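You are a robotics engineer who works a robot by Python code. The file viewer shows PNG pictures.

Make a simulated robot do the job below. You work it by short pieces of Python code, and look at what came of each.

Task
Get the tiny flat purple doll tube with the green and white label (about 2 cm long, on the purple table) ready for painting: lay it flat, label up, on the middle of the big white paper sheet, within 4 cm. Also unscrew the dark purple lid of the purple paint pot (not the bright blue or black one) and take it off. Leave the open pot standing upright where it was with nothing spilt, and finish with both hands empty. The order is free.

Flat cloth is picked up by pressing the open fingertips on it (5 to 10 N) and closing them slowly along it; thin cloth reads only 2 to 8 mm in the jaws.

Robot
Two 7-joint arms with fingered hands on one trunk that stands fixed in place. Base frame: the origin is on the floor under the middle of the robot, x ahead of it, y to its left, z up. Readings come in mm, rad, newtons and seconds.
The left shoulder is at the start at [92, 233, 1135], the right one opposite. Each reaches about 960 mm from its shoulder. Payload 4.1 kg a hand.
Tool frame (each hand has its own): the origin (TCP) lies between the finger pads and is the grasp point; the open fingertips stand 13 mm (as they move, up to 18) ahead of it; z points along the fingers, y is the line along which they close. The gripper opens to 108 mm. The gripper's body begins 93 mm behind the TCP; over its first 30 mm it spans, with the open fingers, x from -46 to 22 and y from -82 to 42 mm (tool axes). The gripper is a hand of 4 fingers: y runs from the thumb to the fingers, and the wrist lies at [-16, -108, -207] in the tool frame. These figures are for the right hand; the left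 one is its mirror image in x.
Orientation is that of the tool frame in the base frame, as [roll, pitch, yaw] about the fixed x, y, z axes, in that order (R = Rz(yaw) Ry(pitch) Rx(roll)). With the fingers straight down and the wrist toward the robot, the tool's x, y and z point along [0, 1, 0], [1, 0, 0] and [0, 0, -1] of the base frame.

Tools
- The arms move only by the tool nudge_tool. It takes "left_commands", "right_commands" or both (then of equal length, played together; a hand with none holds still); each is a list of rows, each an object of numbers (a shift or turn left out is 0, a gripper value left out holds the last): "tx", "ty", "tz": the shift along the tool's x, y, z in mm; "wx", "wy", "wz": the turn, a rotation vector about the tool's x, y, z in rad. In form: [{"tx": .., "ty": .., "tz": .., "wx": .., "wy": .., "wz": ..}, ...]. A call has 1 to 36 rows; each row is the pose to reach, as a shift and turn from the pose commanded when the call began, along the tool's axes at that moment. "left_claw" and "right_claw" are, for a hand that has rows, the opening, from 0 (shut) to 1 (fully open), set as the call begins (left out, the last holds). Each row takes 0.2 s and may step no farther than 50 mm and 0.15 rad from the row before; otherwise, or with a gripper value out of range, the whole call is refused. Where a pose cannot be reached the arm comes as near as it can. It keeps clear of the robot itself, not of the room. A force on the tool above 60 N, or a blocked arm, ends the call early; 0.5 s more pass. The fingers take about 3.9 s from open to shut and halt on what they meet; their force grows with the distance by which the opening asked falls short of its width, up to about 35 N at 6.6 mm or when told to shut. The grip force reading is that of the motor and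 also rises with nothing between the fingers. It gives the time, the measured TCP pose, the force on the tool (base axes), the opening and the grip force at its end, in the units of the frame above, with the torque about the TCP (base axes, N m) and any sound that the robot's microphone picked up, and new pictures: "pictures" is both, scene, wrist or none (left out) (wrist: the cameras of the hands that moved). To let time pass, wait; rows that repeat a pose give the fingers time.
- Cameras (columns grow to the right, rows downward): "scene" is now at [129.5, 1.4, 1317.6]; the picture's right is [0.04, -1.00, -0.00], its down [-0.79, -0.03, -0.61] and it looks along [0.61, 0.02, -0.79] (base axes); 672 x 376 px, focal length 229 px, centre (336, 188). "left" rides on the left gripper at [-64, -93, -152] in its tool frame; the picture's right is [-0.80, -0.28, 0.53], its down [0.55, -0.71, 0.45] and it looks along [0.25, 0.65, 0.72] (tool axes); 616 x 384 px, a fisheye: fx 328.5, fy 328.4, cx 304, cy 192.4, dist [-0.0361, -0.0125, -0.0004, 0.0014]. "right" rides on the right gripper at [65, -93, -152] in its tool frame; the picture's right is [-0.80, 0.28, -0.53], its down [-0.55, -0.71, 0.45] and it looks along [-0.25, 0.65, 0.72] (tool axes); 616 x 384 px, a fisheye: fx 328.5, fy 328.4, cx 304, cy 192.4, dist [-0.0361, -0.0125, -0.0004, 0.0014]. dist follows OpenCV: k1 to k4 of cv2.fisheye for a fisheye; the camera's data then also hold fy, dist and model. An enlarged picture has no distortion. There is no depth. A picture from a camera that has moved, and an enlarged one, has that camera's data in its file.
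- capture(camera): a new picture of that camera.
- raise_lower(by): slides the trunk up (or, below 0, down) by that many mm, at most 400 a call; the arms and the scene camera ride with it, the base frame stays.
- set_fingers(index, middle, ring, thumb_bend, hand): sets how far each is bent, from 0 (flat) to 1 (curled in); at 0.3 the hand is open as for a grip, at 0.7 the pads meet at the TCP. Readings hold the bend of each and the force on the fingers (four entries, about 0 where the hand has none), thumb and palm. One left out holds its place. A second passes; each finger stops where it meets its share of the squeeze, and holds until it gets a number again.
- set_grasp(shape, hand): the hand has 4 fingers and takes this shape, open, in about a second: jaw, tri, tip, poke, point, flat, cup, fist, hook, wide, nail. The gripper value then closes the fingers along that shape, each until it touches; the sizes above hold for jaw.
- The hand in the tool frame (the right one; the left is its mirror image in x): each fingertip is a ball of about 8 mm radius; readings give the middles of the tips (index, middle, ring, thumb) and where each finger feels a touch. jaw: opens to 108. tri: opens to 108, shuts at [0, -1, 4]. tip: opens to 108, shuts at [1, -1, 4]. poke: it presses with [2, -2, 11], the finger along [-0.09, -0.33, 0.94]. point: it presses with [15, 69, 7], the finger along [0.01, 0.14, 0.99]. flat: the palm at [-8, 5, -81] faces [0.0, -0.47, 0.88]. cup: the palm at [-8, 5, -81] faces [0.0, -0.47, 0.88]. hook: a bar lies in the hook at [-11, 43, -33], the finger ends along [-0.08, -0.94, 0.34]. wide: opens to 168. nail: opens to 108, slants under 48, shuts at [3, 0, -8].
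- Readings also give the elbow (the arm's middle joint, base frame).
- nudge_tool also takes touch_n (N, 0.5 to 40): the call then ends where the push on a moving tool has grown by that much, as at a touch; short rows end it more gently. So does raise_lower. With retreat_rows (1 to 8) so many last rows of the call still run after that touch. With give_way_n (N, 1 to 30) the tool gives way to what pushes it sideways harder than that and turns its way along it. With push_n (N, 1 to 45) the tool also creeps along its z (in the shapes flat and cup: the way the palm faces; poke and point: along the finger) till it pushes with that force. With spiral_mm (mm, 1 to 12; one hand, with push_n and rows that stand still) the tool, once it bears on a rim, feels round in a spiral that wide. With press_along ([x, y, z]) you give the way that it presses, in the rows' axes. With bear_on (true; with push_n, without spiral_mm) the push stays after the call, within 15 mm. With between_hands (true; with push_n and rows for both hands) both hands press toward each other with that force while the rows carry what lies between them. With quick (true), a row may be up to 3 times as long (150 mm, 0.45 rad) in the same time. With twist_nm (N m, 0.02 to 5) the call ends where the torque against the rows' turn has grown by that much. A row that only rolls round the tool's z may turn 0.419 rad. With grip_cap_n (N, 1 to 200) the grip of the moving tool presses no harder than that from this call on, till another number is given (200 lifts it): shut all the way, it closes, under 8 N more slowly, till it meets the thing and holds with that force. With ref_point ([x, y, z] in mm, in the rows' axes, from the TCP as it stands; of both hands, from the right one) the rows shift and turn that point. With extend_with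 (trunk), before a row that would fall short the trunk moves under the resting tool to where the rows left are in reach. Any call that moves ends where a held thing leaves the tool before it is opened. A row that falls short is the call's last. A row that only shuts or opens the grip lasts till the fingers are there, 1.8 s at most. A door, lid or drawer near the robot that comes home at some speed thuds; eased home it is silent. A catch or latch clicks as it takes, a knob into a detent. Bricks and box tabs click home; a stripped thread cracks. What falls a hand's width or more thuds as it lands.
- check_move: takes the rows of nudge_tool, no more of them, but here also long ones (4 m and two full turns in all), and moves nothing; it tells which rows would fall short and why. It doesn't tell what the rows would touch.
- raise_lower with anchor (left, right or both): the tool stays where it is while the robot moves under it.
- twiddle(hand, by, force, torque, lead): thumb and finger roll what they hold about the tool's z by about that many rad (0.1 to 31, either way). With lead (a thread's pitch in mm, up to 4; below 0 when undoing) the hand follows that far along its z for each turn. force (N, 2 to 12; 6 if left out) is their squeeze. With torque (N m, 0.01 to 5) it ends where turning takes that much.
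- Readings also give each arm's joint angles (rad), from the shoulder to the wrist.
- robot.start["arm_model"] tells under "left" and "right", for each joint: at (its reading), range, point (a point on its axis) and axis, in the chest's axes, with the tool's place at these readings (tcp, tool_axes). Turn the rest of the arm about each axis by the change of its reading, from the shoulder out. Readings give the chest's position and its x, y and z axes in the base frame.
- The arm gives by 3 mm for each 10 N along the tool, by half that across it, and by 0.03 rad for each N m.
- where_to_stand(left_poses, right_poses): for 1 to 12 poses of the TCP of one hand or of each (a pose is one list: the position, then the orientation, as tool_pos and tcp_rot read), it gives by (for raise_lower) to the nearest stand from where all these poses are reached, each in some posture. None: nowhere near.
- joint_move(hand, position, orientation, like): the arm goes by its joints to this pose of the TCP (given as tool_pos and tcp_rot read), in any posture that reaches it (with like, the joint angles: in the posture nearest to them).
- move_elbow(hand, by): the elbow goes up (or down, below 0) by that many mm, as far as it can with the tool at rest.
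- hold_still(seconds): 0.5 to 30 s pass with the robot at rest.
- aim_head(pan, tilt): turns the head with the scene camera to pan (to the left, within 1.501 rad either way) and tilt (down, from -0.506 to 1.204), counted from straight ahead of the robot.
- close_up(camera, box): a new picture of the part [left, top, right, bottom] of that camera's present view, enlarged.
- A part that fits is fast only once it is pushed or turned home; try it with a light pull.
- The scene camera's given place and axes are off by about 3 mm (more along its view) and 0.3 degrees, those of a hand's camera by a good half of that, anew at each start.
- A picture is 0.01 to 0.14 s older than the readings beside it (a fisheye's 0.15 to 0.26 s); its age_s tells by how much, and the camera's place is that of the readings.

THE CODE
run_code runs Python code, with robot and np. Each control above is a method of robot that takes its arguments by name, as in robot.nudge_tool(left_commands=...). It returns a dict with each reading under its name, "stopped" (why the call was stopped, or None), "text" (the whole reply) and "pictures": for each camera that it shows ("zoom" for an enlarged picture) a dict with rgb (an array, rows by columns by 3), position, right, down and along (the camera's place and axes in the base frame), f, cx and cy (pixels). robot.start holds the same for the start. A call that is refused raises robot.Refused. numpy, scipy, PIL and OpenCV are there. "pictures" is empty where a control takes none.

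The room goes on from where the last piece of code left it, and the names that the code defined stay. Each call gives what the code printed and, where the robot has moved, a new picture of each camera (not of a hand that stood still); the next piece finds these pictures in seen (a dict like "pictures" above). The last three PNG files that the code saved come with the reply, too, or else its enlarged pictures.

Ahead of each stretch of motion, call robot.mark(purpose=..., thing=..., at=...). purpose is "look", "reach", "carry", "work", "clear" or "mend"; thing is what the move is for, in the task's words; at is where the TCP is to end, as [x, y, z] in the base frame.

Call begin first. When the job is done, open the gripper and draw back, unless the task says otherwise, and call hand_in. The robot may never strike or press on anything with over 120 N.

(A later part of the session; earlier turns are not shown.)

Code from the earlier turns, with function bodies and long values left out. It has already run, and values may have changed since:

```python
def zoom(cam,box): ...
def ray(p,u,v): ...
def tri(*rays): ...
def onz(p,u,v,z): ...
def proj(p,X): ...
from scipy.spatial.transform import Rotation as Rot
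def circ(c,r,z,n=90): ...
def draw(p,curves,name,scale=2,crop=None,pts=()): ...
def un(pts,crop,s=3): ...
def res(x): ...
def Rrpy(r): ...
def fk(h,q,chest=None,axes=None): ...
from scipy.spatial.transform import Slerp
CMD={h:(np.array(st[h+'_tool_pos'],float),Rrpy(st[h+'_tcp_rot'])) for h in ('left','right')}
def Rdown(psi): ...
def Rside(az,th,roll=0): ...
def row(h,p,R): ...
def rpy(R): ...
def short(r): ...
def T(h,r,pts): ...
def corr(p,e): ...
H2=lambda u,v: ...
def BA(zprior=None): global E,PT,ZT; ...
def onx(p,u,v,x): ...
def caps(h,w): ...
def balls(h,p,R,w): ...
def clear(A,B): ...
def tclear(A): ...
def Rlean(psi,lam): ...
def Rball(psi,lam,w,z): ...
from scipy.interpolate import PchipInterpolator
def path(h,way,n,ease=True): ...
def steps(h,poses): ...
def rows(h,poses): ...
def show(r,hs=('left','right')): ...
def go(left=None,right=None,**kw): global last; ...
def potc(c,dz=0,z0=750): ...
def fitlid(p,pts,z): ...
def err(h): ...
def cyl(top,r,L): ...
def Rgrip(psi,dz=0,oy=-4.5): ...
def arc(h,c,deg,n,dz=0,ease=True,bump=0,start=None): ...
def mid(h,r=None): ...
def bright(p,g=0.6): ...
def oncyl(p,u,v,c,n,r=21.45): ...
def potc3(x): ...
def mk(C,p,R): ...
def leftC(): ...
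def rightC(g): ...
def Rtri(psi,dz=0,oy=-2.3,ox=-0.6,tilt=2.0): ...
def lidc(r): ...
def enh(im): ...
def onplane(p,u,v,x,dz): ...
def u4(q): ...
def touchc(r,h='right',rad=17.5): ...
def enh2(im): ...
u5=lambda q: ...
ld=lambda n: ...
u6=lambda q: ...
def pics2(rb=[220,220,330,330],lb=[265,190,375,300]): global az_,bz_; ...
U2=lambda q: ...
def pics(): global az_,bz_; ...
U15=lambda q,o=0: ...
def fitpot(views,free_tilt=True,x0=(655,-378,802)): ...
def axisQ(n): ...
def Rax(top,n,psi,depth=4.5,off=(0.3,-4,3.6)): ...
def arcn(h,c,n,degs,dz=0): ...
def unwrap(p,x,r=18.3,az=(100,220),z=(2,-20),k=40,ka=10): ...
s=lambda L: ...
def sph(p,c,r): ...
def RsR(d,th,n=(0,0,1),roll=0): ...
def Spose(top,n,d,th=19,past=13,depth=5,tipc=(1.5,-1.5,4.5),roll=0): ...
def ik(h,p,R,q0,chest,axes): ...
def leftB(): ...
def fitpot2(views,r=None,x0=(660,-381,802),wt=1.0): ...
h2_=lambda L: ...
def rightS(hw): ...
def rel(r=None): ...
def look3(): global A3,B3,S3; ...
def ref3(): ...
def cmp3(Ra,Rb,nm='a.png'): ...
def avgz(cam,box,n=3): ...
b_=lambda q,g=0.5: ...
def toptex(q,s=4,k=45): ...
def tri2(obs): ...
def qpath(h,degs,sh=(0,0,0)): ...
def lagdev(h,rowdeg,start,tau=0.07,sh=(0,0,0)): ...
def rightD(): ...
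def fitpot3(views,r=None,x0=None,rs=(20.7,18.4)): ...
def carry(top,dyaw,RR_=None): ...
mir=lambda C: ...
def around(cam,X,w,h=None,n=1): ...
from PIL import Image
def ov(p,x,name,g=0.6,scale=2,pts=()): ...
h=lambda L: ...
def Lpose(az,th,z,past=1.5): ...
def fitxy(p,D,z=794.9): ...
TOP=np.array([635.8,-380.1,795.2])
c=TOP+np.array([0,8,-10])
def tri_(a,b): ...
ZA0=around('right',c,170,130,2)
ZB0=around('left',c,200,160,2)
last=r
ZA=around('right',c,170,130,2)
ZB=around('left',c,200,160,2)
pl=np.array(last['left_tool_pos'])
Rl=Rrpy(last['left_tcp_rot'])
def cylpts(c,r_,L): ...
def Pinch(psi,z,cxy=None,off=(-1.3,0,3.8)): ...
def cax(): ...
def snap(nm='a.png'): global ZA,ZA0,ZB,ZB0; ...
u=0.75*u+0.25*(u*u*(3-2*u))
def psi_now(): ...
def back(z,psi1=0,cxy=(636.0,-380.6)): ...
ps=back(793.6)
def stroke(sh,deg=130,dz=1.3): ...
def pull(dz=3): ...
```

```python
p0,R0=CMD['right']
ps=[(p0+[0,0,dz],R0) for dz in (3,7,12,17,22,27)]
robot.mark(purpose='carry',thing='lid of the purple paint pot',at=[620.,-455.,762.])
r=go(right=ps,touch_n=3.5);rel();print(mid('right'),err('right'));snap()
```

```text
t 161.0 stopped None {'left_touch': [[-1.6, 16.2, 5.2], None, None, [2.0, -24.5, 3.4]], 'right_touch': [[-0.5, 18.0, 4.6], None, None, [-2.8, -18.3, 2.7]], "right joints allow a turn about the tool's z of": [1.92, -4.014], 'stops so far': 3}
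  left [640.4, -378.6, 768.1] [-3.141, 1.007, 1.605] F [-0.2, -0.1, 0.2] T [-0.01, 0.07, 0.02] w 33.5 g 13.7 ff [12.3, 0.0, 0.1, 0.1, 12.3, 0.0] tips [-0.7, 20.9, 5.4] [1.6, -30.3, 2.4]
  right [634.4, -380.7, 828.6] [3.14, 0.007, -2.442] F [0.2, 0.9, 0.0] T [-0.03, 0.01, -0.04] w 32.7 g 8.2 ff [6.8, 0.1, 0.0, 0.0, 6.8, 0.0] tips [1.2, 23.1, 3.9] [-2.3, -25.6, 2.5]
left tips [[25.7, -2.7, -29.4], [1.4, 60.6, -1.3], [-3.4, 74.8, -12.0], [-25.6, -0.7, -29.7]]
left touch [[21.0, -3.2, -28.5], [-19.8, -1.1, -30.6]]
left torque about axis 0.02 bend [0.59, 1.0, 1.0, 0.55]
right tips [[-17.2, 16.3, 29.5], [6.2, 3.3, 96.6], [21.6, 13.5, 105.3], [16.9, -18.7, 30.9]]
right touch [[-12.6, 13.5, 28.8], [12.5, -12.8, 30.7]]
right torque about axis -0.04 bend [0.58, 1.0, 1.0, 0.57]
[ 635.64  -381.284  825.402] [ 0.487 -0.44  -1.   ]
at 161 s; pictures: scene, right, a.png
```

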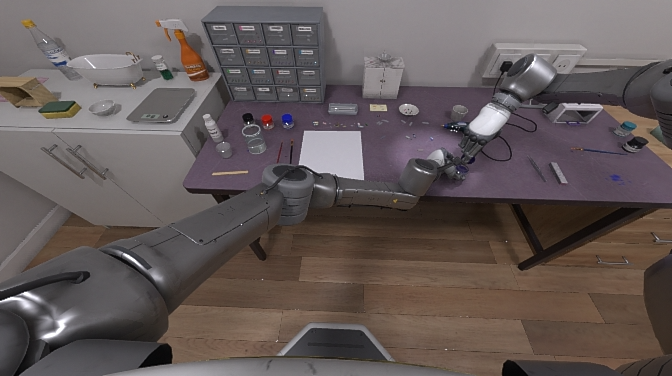

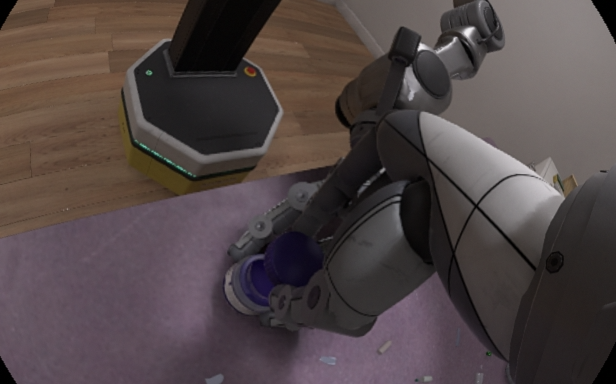

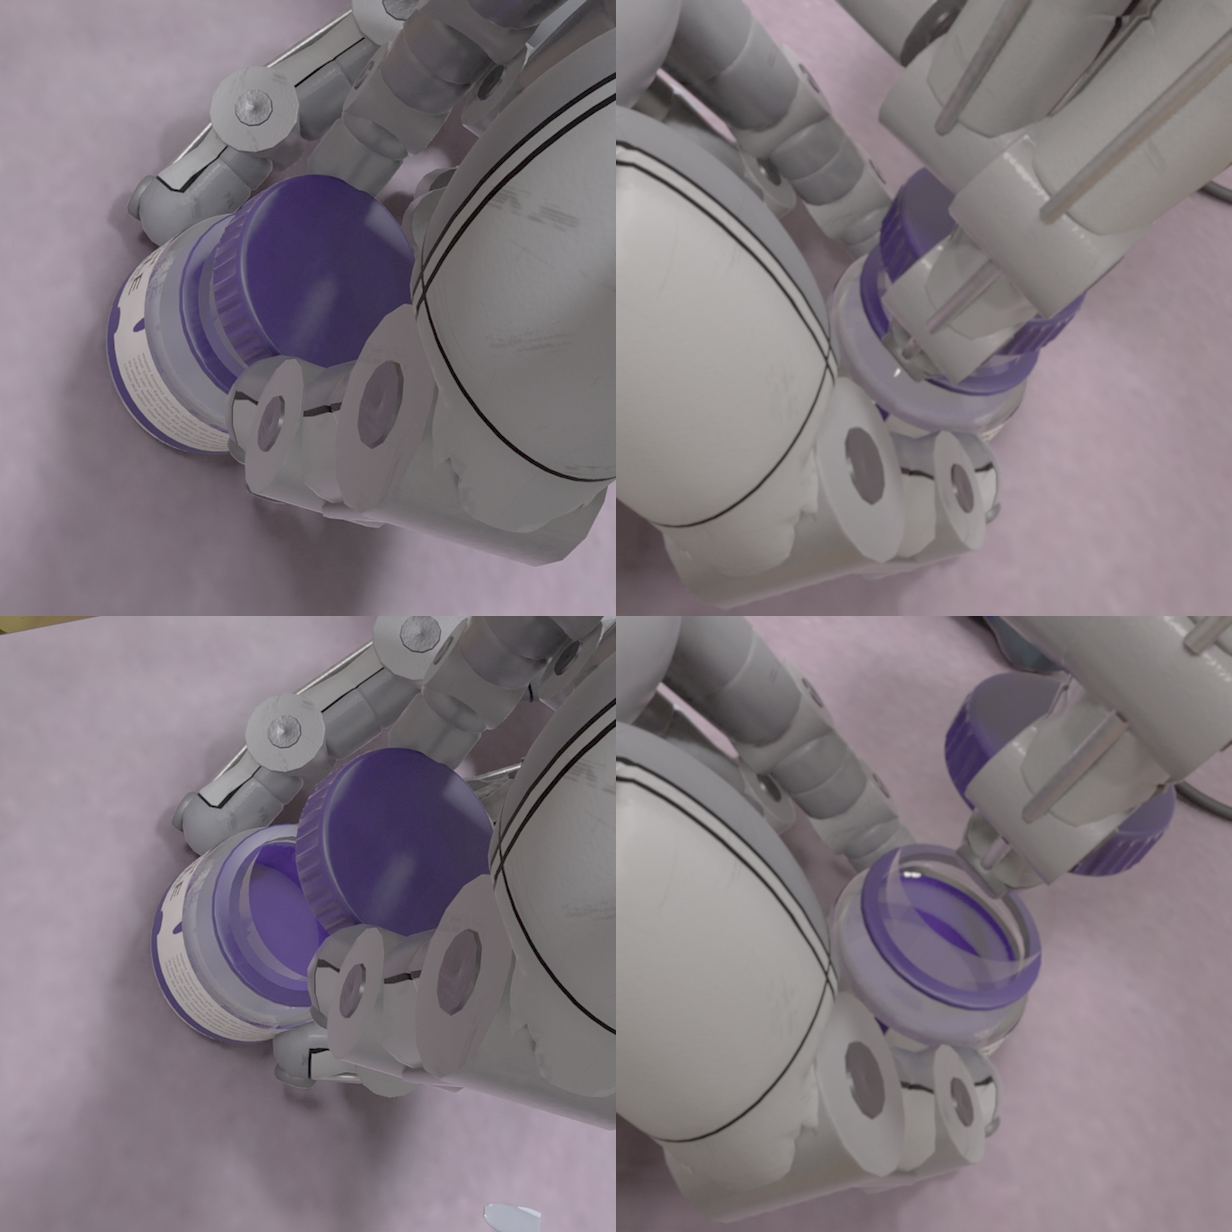

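```python
LID=np.array([622.,-452.])
ZS=around('scene',np.r_[LID,750],110,70,2)
q_=dict(ZS);q_['rgb']=b_(ZS,0.7);draw(q_,[np.r_[LID,750]+circ([0,0],18.5,0),np.r_[LID,750]+circ([0,0],42,0)],'s.png')
off=(-1.0,-0.5,3.8)
way=[Pinch(105,830,(633,-402),off),Pinch(65,815,(627,-436),off),Pinch(30,790,(623,-450),off),Pinch(10,767,LID,off)]
psR=path('right',way,20);print(steps('right',psR))
potm=mk([('body',(16.5*np.cos(a),16.5*np.sin(a),-6),(16.5*np.cos(a),16.5*np.sin(a),-40),5) for a in np.linspace(0,6.28,24)],TOP,np.eye(3))
B=mk(mir(rightS(38)),pl,Rl)
for p,R in psR[::2]:
    A=mk(rightS(27)+[('lid',(-1,0,4),(-1,0,4),19)],p,R);print(p.round(),clear(A,B),clear(A,potm))
print(short(robot.check_move(right_commands=rows('right',psR))))
```

```text
(np.float64(7.396183395562674), np.float64(0.13063790386802362))
[ 634. -383.  831.] (19.1, 'itip', 'tmeta') (16.0, 'lid', 'body')
[ 633. -391.  833.] (25.8, 'itip', 'tmeta') (16.1, 'lid', 'body')
[ 632. -401.  834.] (33.7, 'idip', 'tmeta') (16.9, 'lid', 'body')
[ 630. -413.  832.] (42.3, 'idip', 'tmeta') (18.0, 'lid', 'body')
[ 628. -427.  825.] (49.6, 'itip', 'tip') (19.7, 'itip', 'body')
[ 626. -436.  818.] (52.8, 'lid', 'ttip') (17.2, 'itip', 'body')
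[ 624. -443.  808.] (52.5, 'lid', 'ttip') (19.6, 'itip', 'body')
[ 623. -448.  798.] (51.1, 'lid', 'ttip') (24.5, 'idip', 'body')
[ 623. -450.  786.] (49.1, 'lid', 'ttip') (28.6, 'idip', 'body')
[ 622. -451.  775.] (47.8, 'lid', 'ttip') (32.6, 'lid', 'body')
{}
at 161 s; pictures: scene, s.png
```

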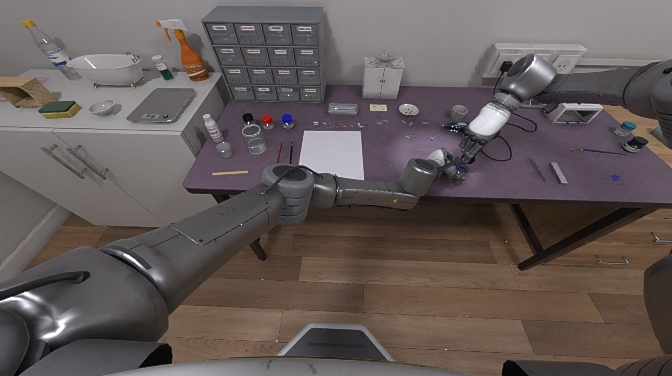

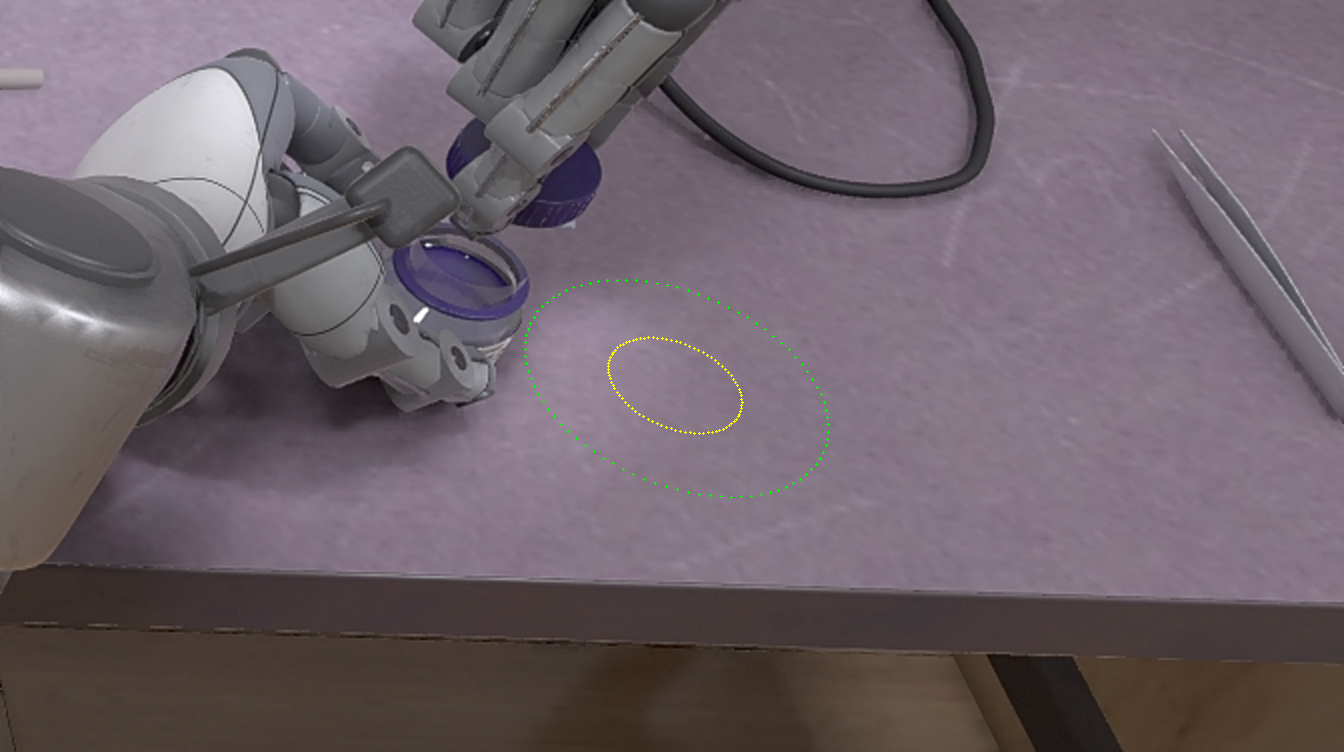

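```python
robot.mark(purpose='carry',thing='lid of the purple paint pot',at=[622.,-451.,762.5])
r=go(left=[CMD['left']]*len(psR),right=psR,left_claw=0.54)
assert not r['stopped'];print(mid('right'),err('right'))
p0,R0=CMD['right']
r=go(right=[(p0-[0,0,dz],R0) for dz in (2,4,5.5,6.7,7.8,8.9,10,11)],touch_n=2)
print(mid('right'),err('right'),T('right',r,r['right_fingertips'])[[0,3]])
ZA=around('right',np.r_[LID+[5,30],765],260,190,1);ZB=around('left',np.r_[LID+[5,40],765],240,180,1);ZS=around('scene',np.r_[LID+[5,30],765],70,45,2)
Image.fromarray(np.hstack([b_(ZA),b_(ZB)])).save('a.png');Image.fromarray(b_(ZS,.7)).resize((1344,752),Image.BICUBIC).save('s.png')
```

```text
t 165.5 stopped None {'right_touch': [[0.4, 17.8, 4.5], None, None, [-1.8, -19.6, 3.8]], "left joints allow a turn about the tool's z of": [0.175, -1.047], "right joints allow a turn about the tool's z of": [2.967, -6.109], 'stops so far': 3}
  left [640.2, -378.7, 768.3] [-3.141, 1.007, 1.605] F [0.1, -0.5, 0.7] T [0.01, -0.02, 0.0] w 60.6 g 0.1 ff [0.1, 0.0, 0.1, 0.0, 0.0, 0.0] tips [-1.0, 36.3, 3.9] [3.9, -36.6, 3.3]
  right [621.6, -450.6, 768.3] [3.131, -0.008, 1.747] F [-0.9, -0.4, 0.1] T [-0.02, -0.02, -0.02] w 32.1 g 8.3 ff [6.9, 0.1, 0.1, 0.1, 6.9, 0.1] tips [1.2, 23.1, 3.9] [-1.8, -25.2, 2.4]
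[ 620.647 -451.049  765.137] [-0.719  0.328 -2.5  ]
t 167.3 stopped stopped in row 6 (right hand): the force on the tool changed by as much as was asked; the commanded pose now lies on the row's line, as far along as the tool got {'right_touch': [[-0.6, 17.8, 4.3], None, None, [-1.7, -19.6, 2.3]], "right joints allow a turn about the tool's z of": [2.967, -6.109], 'stops so far': 3, 'stopped in row 6 (right hand)': "the force on the tool changed by as much as was asked; the commanded pose now lies on the row's line, as far along as the tool got"}
  left [640.2, -378.7, 768.3] [-3.141, 1.007, 1.605] F [-0.6, -0.1, 0.2] T [-0.02, -0.01, 0.0] w 60.6 g 0.1 ff [0.0, 0.0, 0.0, 0.0, 0.1, 0.1] tips [-1.0, 36.3, 3.9] [3.9, -36.6, 3.3]
  right [622.5, -451.0, 763.9] [3.132, -0.006, 1.746] F [0.4, -0.2, -0.2] T [0.04, 0.0, 0.0] w 33.0 g 7.7 ff [7.5, 0.1, 0.0, 0.0, 7.1, 0.0] tips [1.2, 23.1, 3.9] [-1.4, -25.4, 1.7]
[ 621.409 -451.278  761.089] [0. 0. 0.] [[ 645.069 -445.764  760.229]
 [ 597.748 -456.791  761.948]]
at 167 s; pictures: scene, right, left, a.png, s.png
```

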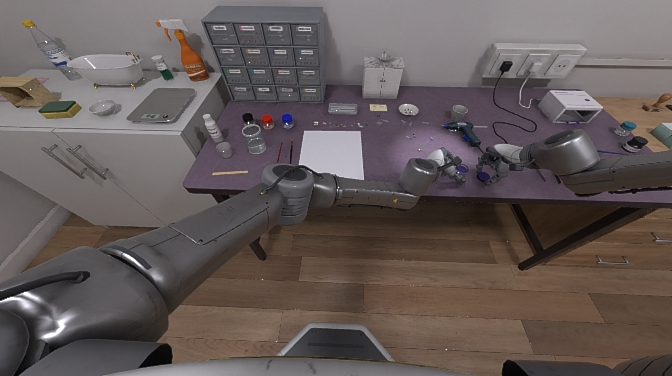

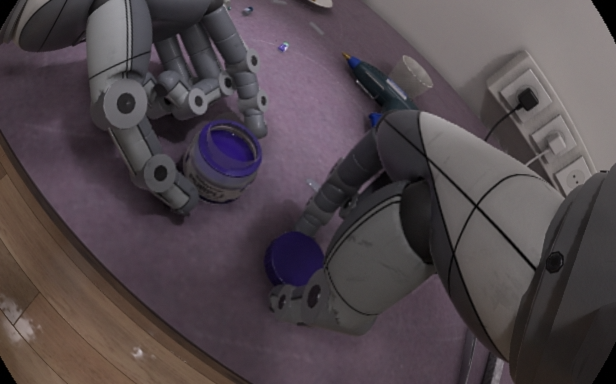

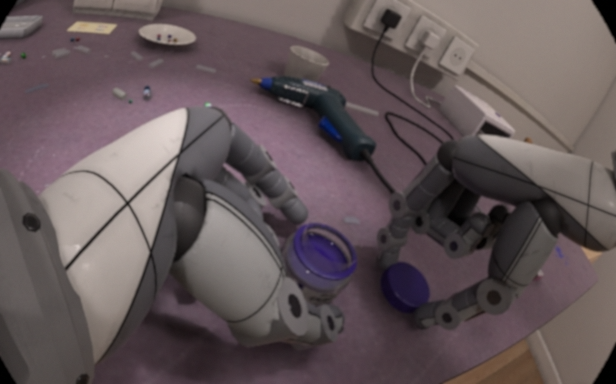

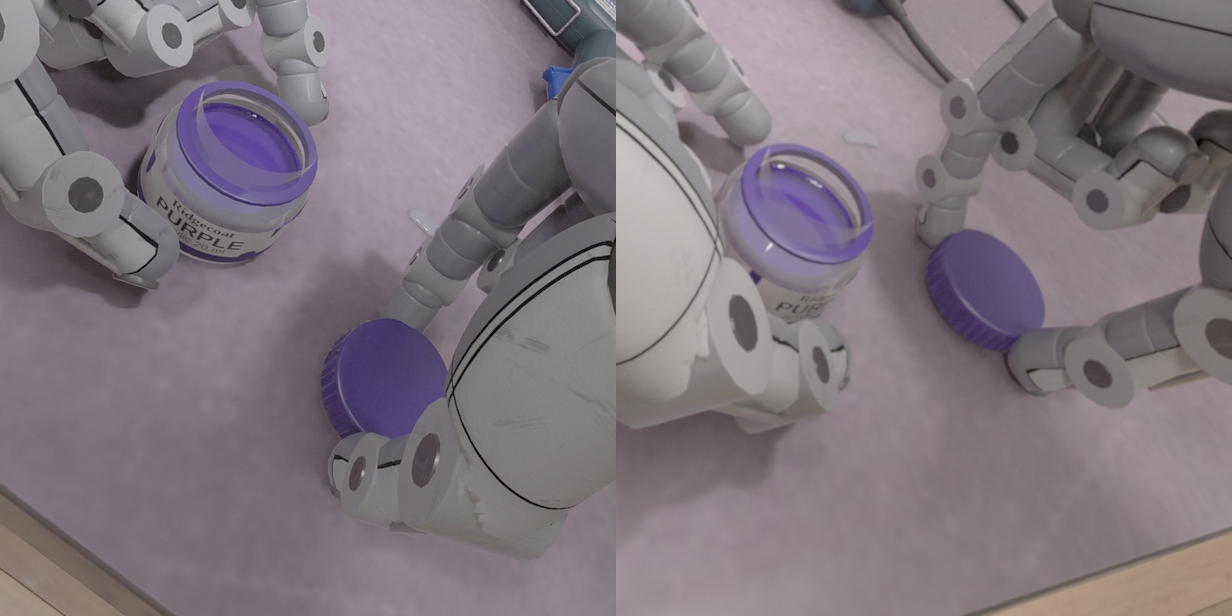

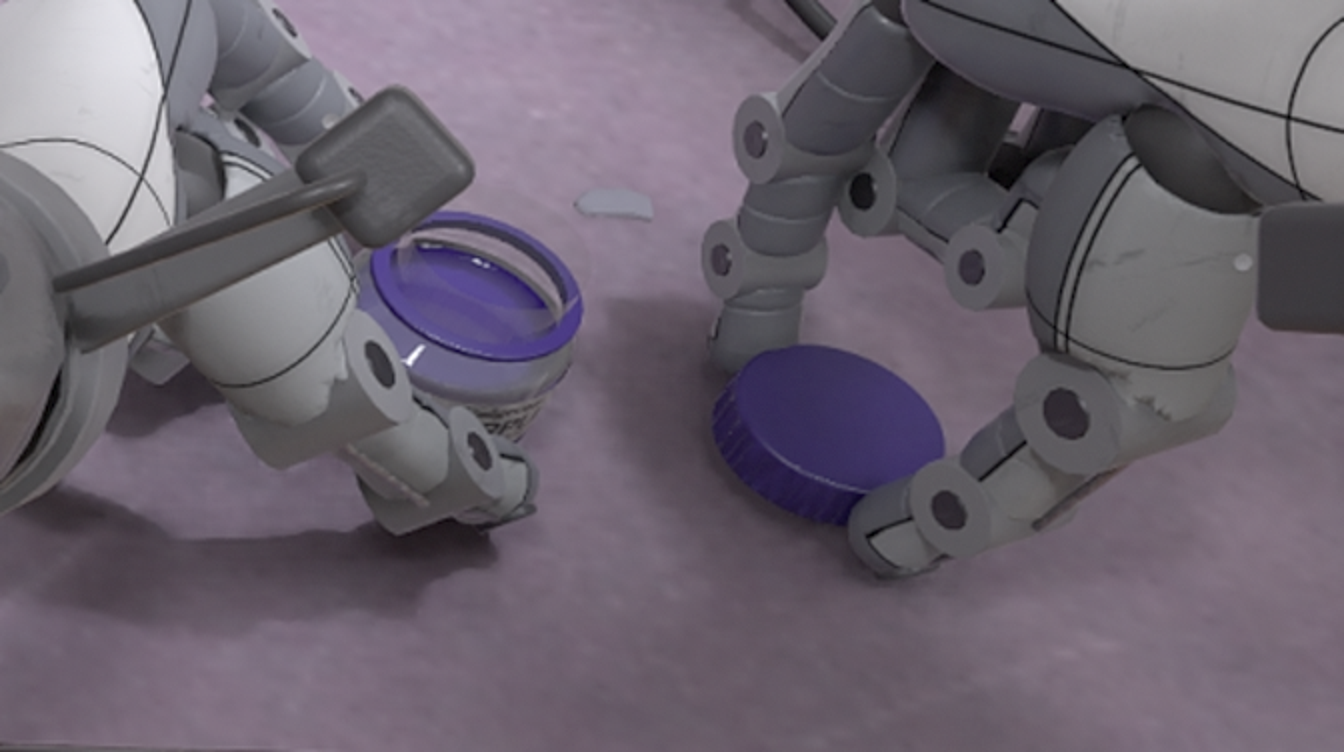

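```python
ch=last['chest position'];ax=last['chest axes']
TUBE=np.array([810,-330.7])
def Ntube(psi,z,lean=0,xy=None,off=(3,0,0)):
    R=Rdown(psi);R=Rot.from_rotvec(R[:,1]*np.radians(lean)).as_matrix()@R
    return np.r_[TUBE if xy is None else xy,z]-R@np.array(off),R
p0,R0=CMD['right']
for psi,lean in ((-79,0),(-79,4),(-79,8),(-72,0),(-65,0)):
    pT,RT=Ntube(psi,756,lean)
    ps=path('right',[(p0+[0,0,40],R0),(np.array([700,-420,850.]),Rdown(-25)),(pT+[0,0,50],RT),(pT,RT)],30)
    q=np.array(last['right_joint angles'])
    for p,R in ps:q,e=ik('right',p,R,q,ch,ax)
    print(psi,lean,RT[:,2].round(2),q.round(2),round(e,3),fk('right',q,ch,ax)[2][[3,5]].round().tolist())
    print('  ',robot.check_move(right_commands=rows('right',ps))['text'])
print(robot.start['left_tool_pos'],robot.start['left_tcp_rot'],last['right_joint angles'],last['trunk travel left (down, up)'],robot.start['trunk travel left (down, up)'])
```

```text
-79 0 [ 0.  0. -1.] [ 1.58  0.47 -2.31  0.93  1.7  -1.14  2.19] 0.0 [[473.0, -281.0, 1128.0], [770.0, -228.0, 963.0]]
   every row is in reach
right fingertips at the last pose, as now bent (base frame): [[813.0, -354.0, 750.0], [798.0, -331.0, 817.0], [780.0, -332.0, 825.0], [801.0, -307.0, 752.0]]
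-79 4 [ 0.07  0.01 -1.  ] [ 1.61  0.52 -2.33  1.05  1.62 -1.07  2.32] 0.0 [[471.0, -295.0, 1143.0], [756.0, -231.0, 961.0]]
   every row is in reach
right fingertips at the last pose, as now bent (base frame): [[813.0, -354.0, 750.0], [794.0, -332.0, 816.0], [776.0, -333.0, 823.0], [801.0, -307.0, 752.0]]
-79 8 [ 0.14  0.03 -0.99] [ 1.62  0.56 -2.33  1.15  1.53 -1.02  2.45] 0.0 [[469.0, -308.0, 1153.0], [742.0, -234.0, 958.0]]
   every row is in reach
right fingertips at the last pose, as now bent (base frame): [[813.0, -354.0, 750.0], [790.0, -333.0, 815.0], [771.0, -334.0, 820.0], [801.0, -307.0, 751.0]]
-72 0 [ 0.  0. -1.] [ 1.61  0.51 -2.34  1.04  1.63 -1.05  2.17] 0.0 [[471.0, -293.0, 1143.0], [758.0, -234.0, 963.0]]
   every row is in reach
right fingertips at the last pose, as now bent (base frame): [[815.0, -353.0, 750.0], [799.0, -332.0, 817.0], [781.0, -336.0, 825.0], [798.0, -309.0, 752.0]]
-65 0 [ 0.  0. -1.] [ 1.63  0.55 -2.37  1.12  1.55 -0.96  2.15] 0.0 [[469.0, -305.0, 1155.0], [747.0, -241.0, 963.0]]
   every row is in reach
right fingertips at the last pose, as now bent (base frame): [[818.0, -353.0, 750.0], [799.0, -334.0, 817.0], [782.0, -340.0, 825.0], [795.0, -310.0, 752.0]]
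[668.6, 59.7, 1049.5] [-3.139, 0.0, 1.569] [1.538, 1.417, -2.361, 1.71, -0.096, -0.11, 2.053] [-618.0, 322.0] [-621.0, 319.0]
at 167 s; pictures: scene
```

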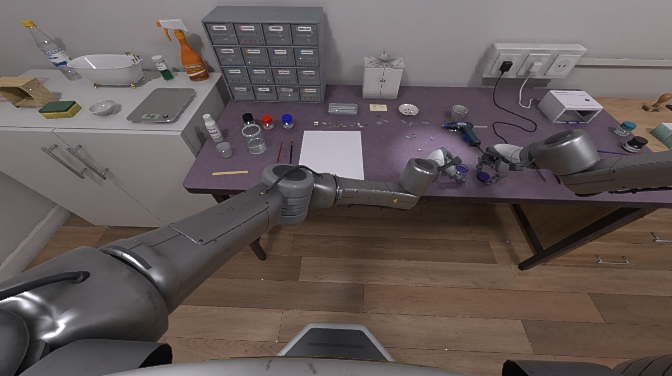

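```python
p0,R0=CMD['right'];pl0,Rl0=CMD['left']
N=22
psR=[(p0+[0,0,0.5],R0),(p0+[0,0,1.0],R0),(p0+[0,0,1.5],R0),(p0+[0,0,2.5],R0)]
u=np.arange(1,9)/8;u=u*u*(3-2*u)
psR+=[(p0+[0,0,2.5]+np.array([8*s*s,0,80*s]),R0) for s in u];psR+=[psR[-1]]*(N-len(psR))
P=np.array([pl0,pl0+[-1,45,18],[625,-220,855],[585,30,915],[540,280,930]]);Rs=Rot.from_matrix([Rl0,Rl0,Rside(-88,32),Rside(-80,32),Rside(-70,32)])
s=np.r_[0,np.cumsum(np.linalg.norm(np.diff(P,axis=0),axis=1))];s/=s[-1]
u=np.arange(1,N+1)/N;u=0.1*u+0.9*u*u*(3-2*u)
psL=list(zip(PchipInterpolator(s,P)(u),Slerp(s,Rs)(np.clip(u,0,1)).as_matrix()))
print(steps('left',psL),steps('right',psR))
q=np.array(last['left_joint angles'])
for p,R in psL:
    q,e=ik('left',p,R,q,ch,ax);B=mk(mir(rightS(36.5)),p,R);print(p.round(),clear(B,potm),tclear(B),q.round(2),fk('left',q,ch,ax)[2][[3,5]].round().tolist())
print(robot.check_move(left_commands=rows('left',psL),right_commands=rows('right',psR))['text'])
```

```text
(np.float64(46.580474999898335), np.float64(0.02950567256703064)) (np.float64(14.790020363544924), np.float64(0.0))
[ 638. -373.  770.] (5.3, 'ttip', 'body') (5.3, 'rprox') [ 1.14 -0.07 -1.54  0.96 -0.12 -0.44  2.73] [[405.0, 116.0, 937.0], [530.0, -189.0, 866.0]]
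[ 638. -360.  775.] (10.4, 'ttip', 'body') (10.2, 'rprox') [ 1.14 -0.02 -1.54  1.03 -0.11 -0.47  2.73] [[412.0, 133.0, 940.0], [530.0, -176.0, 871.0]]
[ 638. -341.  783.] (22.7, 'ttip', 'body') (18.0, 'rprox') [ 1.15  0.05 -1.55  1.13 -0.1  -0.5   2.72] [[421.0, 156.0, 945.0], [529.0, -157.0, 879.0]]
[ 637. -318.  795.] (41.0, 'itip', 'body') (29.8, 'rprox') [ 1.16  0.12 -1.55  1.24 -0.09 -0.54  2.72] [[430.0, 183.0, 953.0], [527.0, -134.0, 891.0]]
[ 634. -292.  812.] (66.3, 'itip', 'body') (46.9, 'rprox') [ 1.17  0.21 -1.55  1.37 -0.06 -0.59  2.72] [[439.0, 213.0, 965.0], [524.0, -109.0, 908.0]]
[ 631. -262.  832.] (98.4, 'itip', 'body') (67.3, 'rprox') [ 1.19  0.3  -1.56  1.51 -0.04 -0.64  2.72] [[446.0, 245.0, 981.0], [518.0, -81.0, 928.0]]
[ 626. -229.  851.] (135.0, 'itip', 'body') (86.2, 'rprox') [ 1.2   0.4  -1.55  1.64 -0.03 -0.68  2.72] [[449.0, 280.0, 996.0], [512.0, -49.0, 947.0]]
[ 621. -192.  865.] (174.8, 'itip', 'body') (100.1, 'rprox') [ 1.2   0.5  -1.55  1.76 -0.03 -0.72  2.73] [[446.0, 316.0, 1007.0], [504.0, -13.0, 961.0]]
[ 615. -151.  878.] (217.9, 'itip', 'body') (113.2, 'rprox') [ 1.19  0.61 -1.55  1.87 -0.03 -0.75  2.73] [[438.0, 355.0, 1018.0], [493.0, 25.0, 974.0]]
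[ 608. -107.  890.] (263.1, 'itip', 'body') (125.3, 'rprox') [ 1.18  0.72 -1.54  1.98 -0.04 -0.77  2.74] [[425.0, 395.0, 1030.0], [482.0, 65.0, 986.0]]
[601. -62. 901.] (309.2, 'ttip', 'body') (135.7, 'rprox') [ 1.15  0.84 -1.54  2.08 -0.05 -0.77  2.75] [[406.0, 435.0, 1042.0], [471.0, 107.0, 997.0]]
[593. -17. 909.] (354.3, 'ttip', 'body') (143.9, 'rprox') [ 1.13  0.96 -1.53  2.16 -0.07 -0.75  2.75] [[381.0, 474.0, 1054.0], [459.0, 149.0, 1005.0]]
[586.  27. 915.] (397.8, 'ttip', 'body') (149.7, 'rprox') [ 1.09  1.08 -1.51  2.22 -0.1  -0.71  2.77] [[351.0, 508.0, 1066.0], [447.0, 190.0, 1011.0]]
[578.  69. 919.] (439.2, 'ttip', 'body') (153.7, 'rprox') [ 1.04  1.19 -1.49  2.26 -0.13 -0.66  2.78] [[319.0, 538.0, 1078.0], [435.0, 228.0, 1015.0]]
[571. 110. 922.] (478.9, 'ttip', 'body') (157.2, 'rprox') [ 0.98  1.3  -1.46  2.29 -0.17 -0.6   2.81] [[284.0, 563.0, 1091.0], [424.0, 265.0, 1018.0]]
[564. 148. 925.] (516.0, 'ttip', 'body') (160.0, 'rprox') [ 0.92  1.4  -1.42  2.3  -0.21 -0.54  2.85] [[250.0, 582.0, 1104.0], [413.0, 299.0, 1021.0]]
[558. 183. 927.] (549.8, 'ttip', 'body') (162.2, 'rprox') [ 0.84  1.49 -1.36  2.29 -0.27 -0.46  2.91] [[219.0, 595.0, 1117.0], [403.0, 329.0, 1023.0]]
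[552. 213. 929.] (579.6, 'ttip', 'body') (163.6, 'rprox') [ 0.76  1.56 -1.29  2.27 -0.34 -0.39  2.98] [[191.0, 604.0, 1127.0], [394.0, 357.0, 1025.0]]
[548. 239. 929.] (604.7, 'ttip', 'body') (164.4, 'rprox') [ 0.61  1.61 -1.14  2.26 -0.37 -0.33  3.  ] [[166.0, 610.0, 1130.0], [387.0, 380.0, 1025.0]]
[544. 259. 930.] (624.3, 'ttip', 'body') (164.8, 'rprox') [ 0.45  1.63 -0.98  2.24 -0.38 -0.28  3.  ] [[146.0, 614.0, 1129.0], [381.0, 398.0, 1026.0]]
[541. 273. 930.] (637.8, 'ttip', 'body') (165.0, 'rprox') [ 0.33  1.64 -0.86  2.22 -0.38 -0.25  3.  ] [[133.0, 616.0, 1128.0], [377.0, 410.0, 1026.0]]
[540. 280. 930.] (644.5, 'ttip', 'body') (165.0, 'rprox') [ 0.27  1.64 -0.8   2.22 -0.39 -0.23  3.  ] [[126.0, 617.0, 1127.0], [375.0, 416.0, 1026.0]]
every row is in reach
left fingertips at the last pose, as now bent (base frame): [[554.0, 287.0, 932.0], [497.0, 319.0, 954.0], [487.0, 334.0, 943.0], [485.0, 262.0, 929.0]]
right fingertips at the last pose, as now bent (base frame): [[654.0, -446.0, 842.0], [631.0, -460.0, 909.0], [632.0, -478.0, 917.0], [607.0, -457.0, 844.0]]
at 167 s; pictures: scene
```

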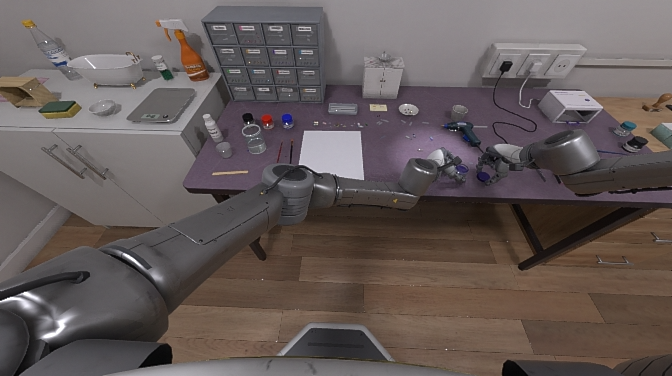

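```python
P=np.array([pl0,pl0+[-2,45,18],[625,-220,855],[588,20,912],[550,255,925]]);Rs=Rot.from_matrix([Rl0,Rl0,Rside(-88,31),Rside(-81,27),Rside(-74,23)])
s=np.r_[0,np.cumsum(np.linalg.norm(np.diff(P,axis=0),axis=1))];s/=s[-1]
psL=list(zip(PchipInterpolator(s,P)(u),Slerp(s,Rs)(np.clip(u,0,1)).as_matrix()))
q=np.array(last['left_joint angles'])
for p,R in psL: q,e=ik('left',p,R,q,ch,ax)
print(q,steps('left',psL));assert not short(robot.check_move(left_commands=rows('left',psL),right_commands=rows('right',psR)))
robot.mark(purpose='clear',thing='purple paint pot and its lid',at=[float(v) for v in psR[-1][0]])
r=go(left=psL,right=psR,right_claw=0.48)
ZS=around('scene',np.r_[LID+[5,30],765],70,45,2);Image.fromarray(b_(ZS,.7)).resize((1344,752),Image.BICUBIC).save('s.png')
```

```text
[ 0.153  1.43  -0.627  2.12  -0.459 -0.101  3.002] (np.float64(44.78540077087006), np.float64(0.024861951244423995))
t 172.8 stopped None {"left joints allow a turn about the tool's z of": [6.283, -2.793], "right joints allow a turn about the tool's z of": [2.967, 0.0], 'stops so far': 3}
  left [529.2, 252.2, 929.3] [-3.141, 1.161, 1.887] F [0.0, 0.2, -0.2] T [0.03, 0.0, -0.01] w 60.6 g 0.0 ff [0.0, 0.0, 0.0, 0.0, 0.0, 0.0] tips [-1.0, 36.3, 3.9] [3.9, -36.6, 3.3]
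  right [630.7, -450.7, 845.5] [3.134, -0.005, 1.746] F [-0.4, -0.6, 1.2] T [-0.02, 0.01, -0.02] w 51.4 g 0.1 ff [0.1, 0.1, 0.0, 0.1, 0.1, 0.0] tips [0.7, 32.8, 5.2] [-2.5, -33.9, 2.8]
at 173 s; pictures: scene, right, left, s.png
```

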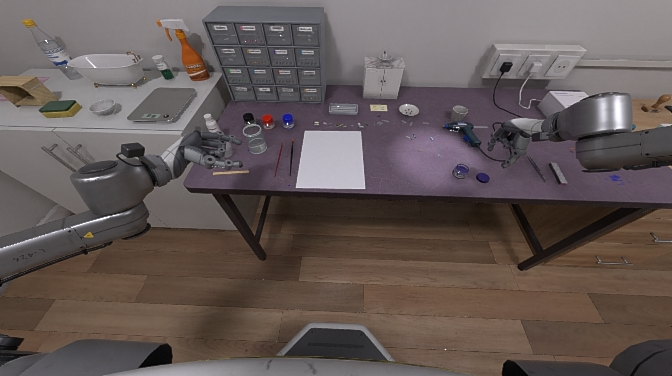

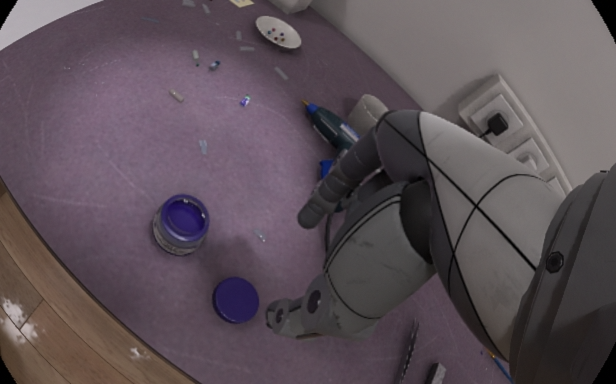

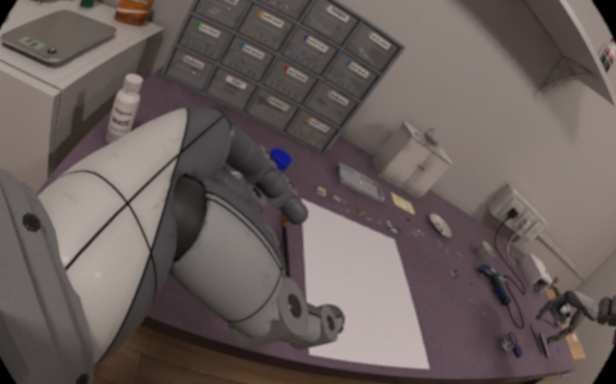

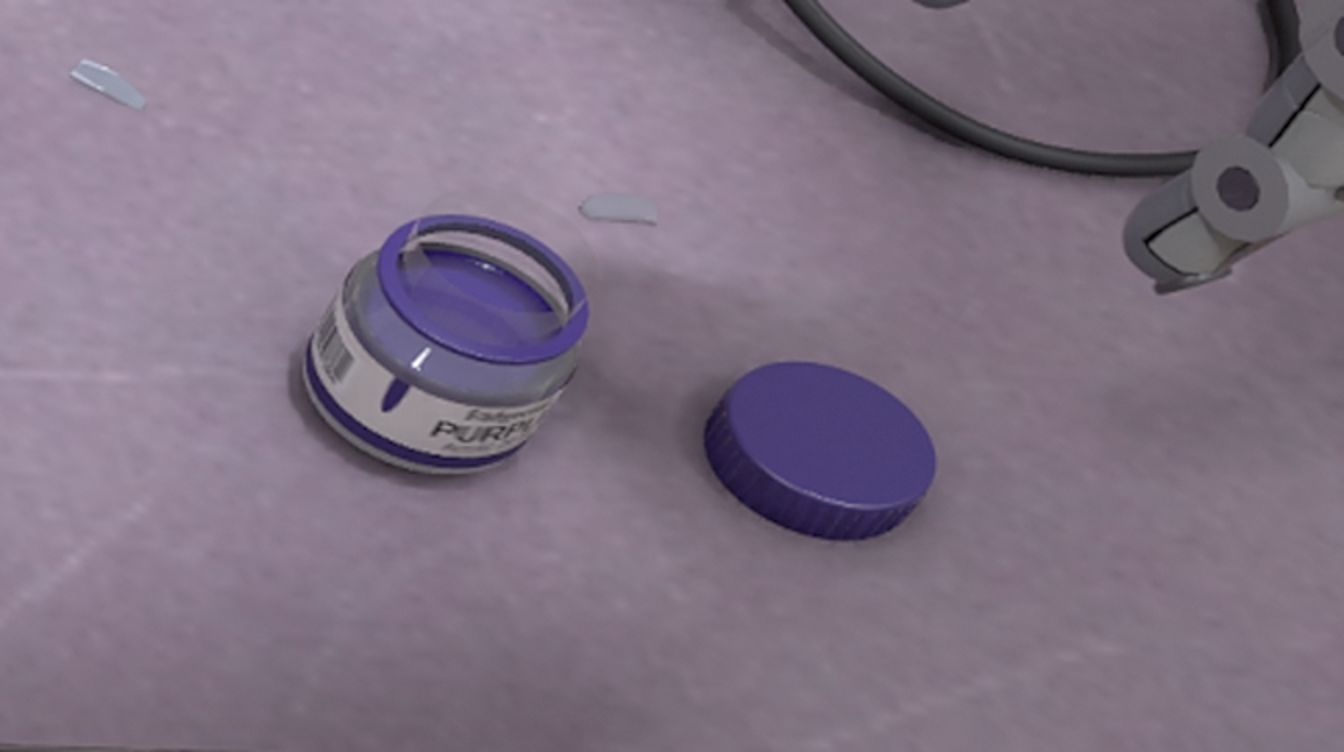

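```python
c=np.r_[TUBE,752]
TA=around('right',c,50,50,3);TS=around('scene',c,30,18,4)
def up(p,pts,nm,g=0.7,scale=1,curves=()):
    q_=dict(p);q_['rgb']=b_(p,g);draw(q_,list(curves),nm,scale=scale,pts=pts)
mk3=[c,np.array([800.7,-329,750.5]),np.array([801.8,-336.1,750.5])]
up(TA,mk3,'a.png');up(TS,mk3,'s.png',scale=2)
```

```text
at 173 s; pictures: a.png, s.png
```

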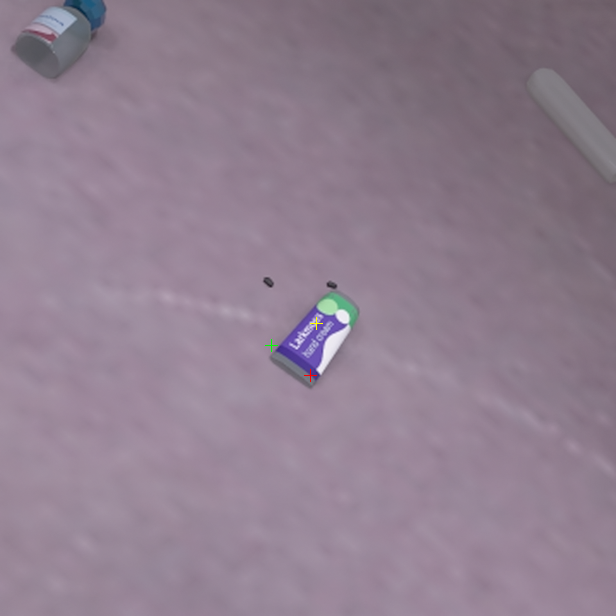

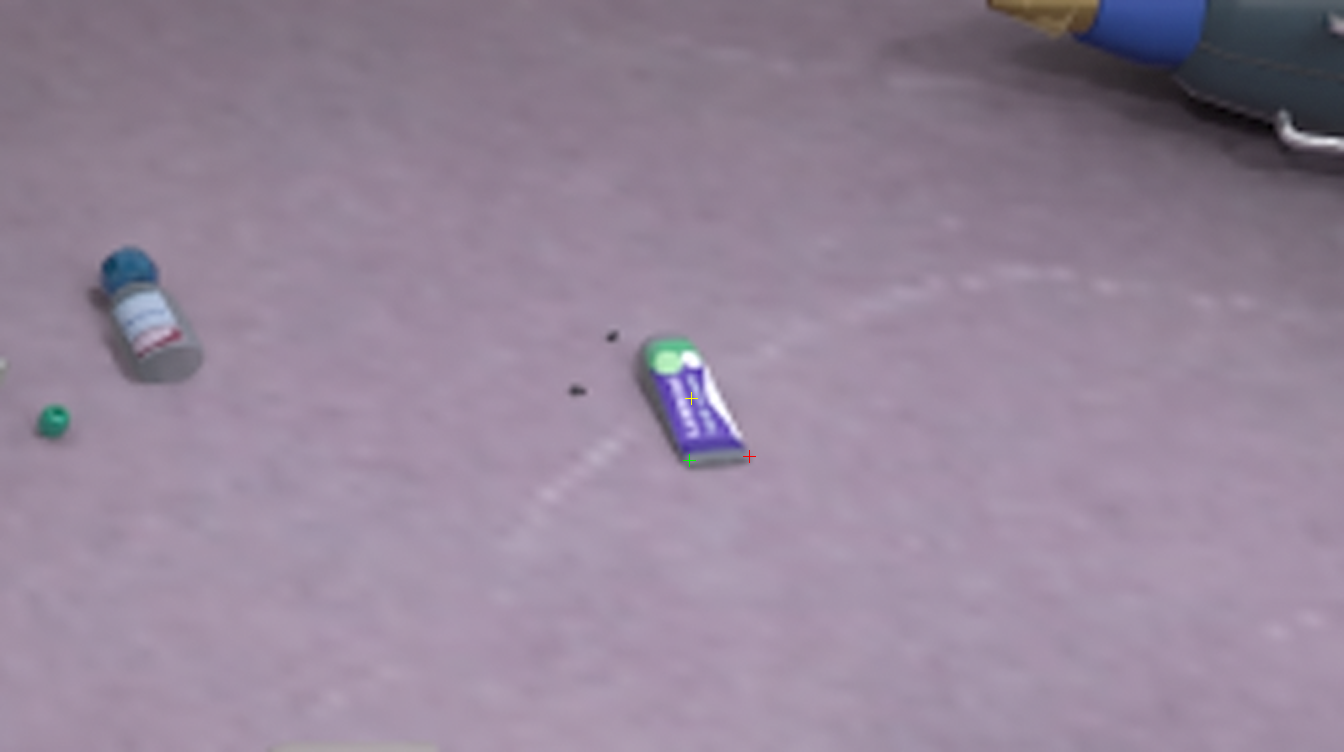

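```python
pT,RT=Ntube(-79,772)
robot.mark(purpose='reach',thing='purple doll tube',at=[float(pT[0]),float(pT[1]),754.])
r=robot.set_grasp(shape='nail',hand='right');last=r;show(r,('right',));assert not r['stopped']
ps=path('right',[(np.array([715,-408,850.]),Rdown(-28)),(pT+[-22,-14,48],Rdown(-68)),(pT,RT)],19)
print(steps('right',ps));assert not short(robot.check_move(right_commands=rows('right',ps)))
r=go(right=ps,right_claw=0.17,grip_cap_n=200);print(err('right'),mid('right'),r['right_fingertips'],r['right_joint angles'])
c=np.r_[TUBE,762]
TA=around('right',c,110,110,2);TS=around('scene',c,44,26,3)
tp=list(T('right',r,r['right_fingertips'])[[0,3]])
up(TA,mk3+tp,'a.png',scale=2);up(TS,mk3+tp,'s.png',scale=2)
```

```text
t 173.7 stopped None {'stops so far': 3}
  right [630.7, -450.7, 845.7] [3.132, -0.005, 1.746] F [0.0, 0.2, 0.5] T [0.02, -0.02, 0.0] w 103.3 g 0.1 ff [0.1, 0.0, 0.0, 0.0, 0.1, 0.0] tips [-0.1, 61.4, 3.1] [-6.7, -60.8, 2.4]
(np.float64(19.07094922892391), np.float64(0.10218532759851844))
t 178.6 stopped None {"right joints allow a turn about the tool's z of": [0.175, -1.571], 'stops so far': 3}
  left [529.1, 252.8, 930.1] [-3.141, 1.162, 1.887] F [-0.1, -0.1, 0.3] T [-0.01, 0.01, -0.01] w 60.6 g 0.0 ff [0.0, 0.1, 0.0, 0.0, 0.0, 0.0] tips [-1.0, 36.3, 3.9] [3.9, -36.6, 3.3]
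  right [808.4, -330.1, 770.7] [3.14, 0.002, 0.191] F [0.4, -0.3, 0.3] T [-0.02, 0.04, 0.02] w 19.1 g 0.1 ff [0.0, 0.0, 0.1, 0.0, 0.0, 0.0] tips [1.6, 17.4, -7.3] [1.2, -18.3, -8.3]
[ 1.345  1.172 -1.3  ] [ 809.702 -329.377  778.496] [[1.6, 17.4, -7.3], [-9.7, -3.8, -51.5], [-27.1, -7.8, -60.1], [1.2, -18.3, -8.3]] [1.508, 0.578, -2.005, 0.99, 1.431, -1.304, 2.196]
at 179 s; pictures: scene, right, a.png, s.png
```

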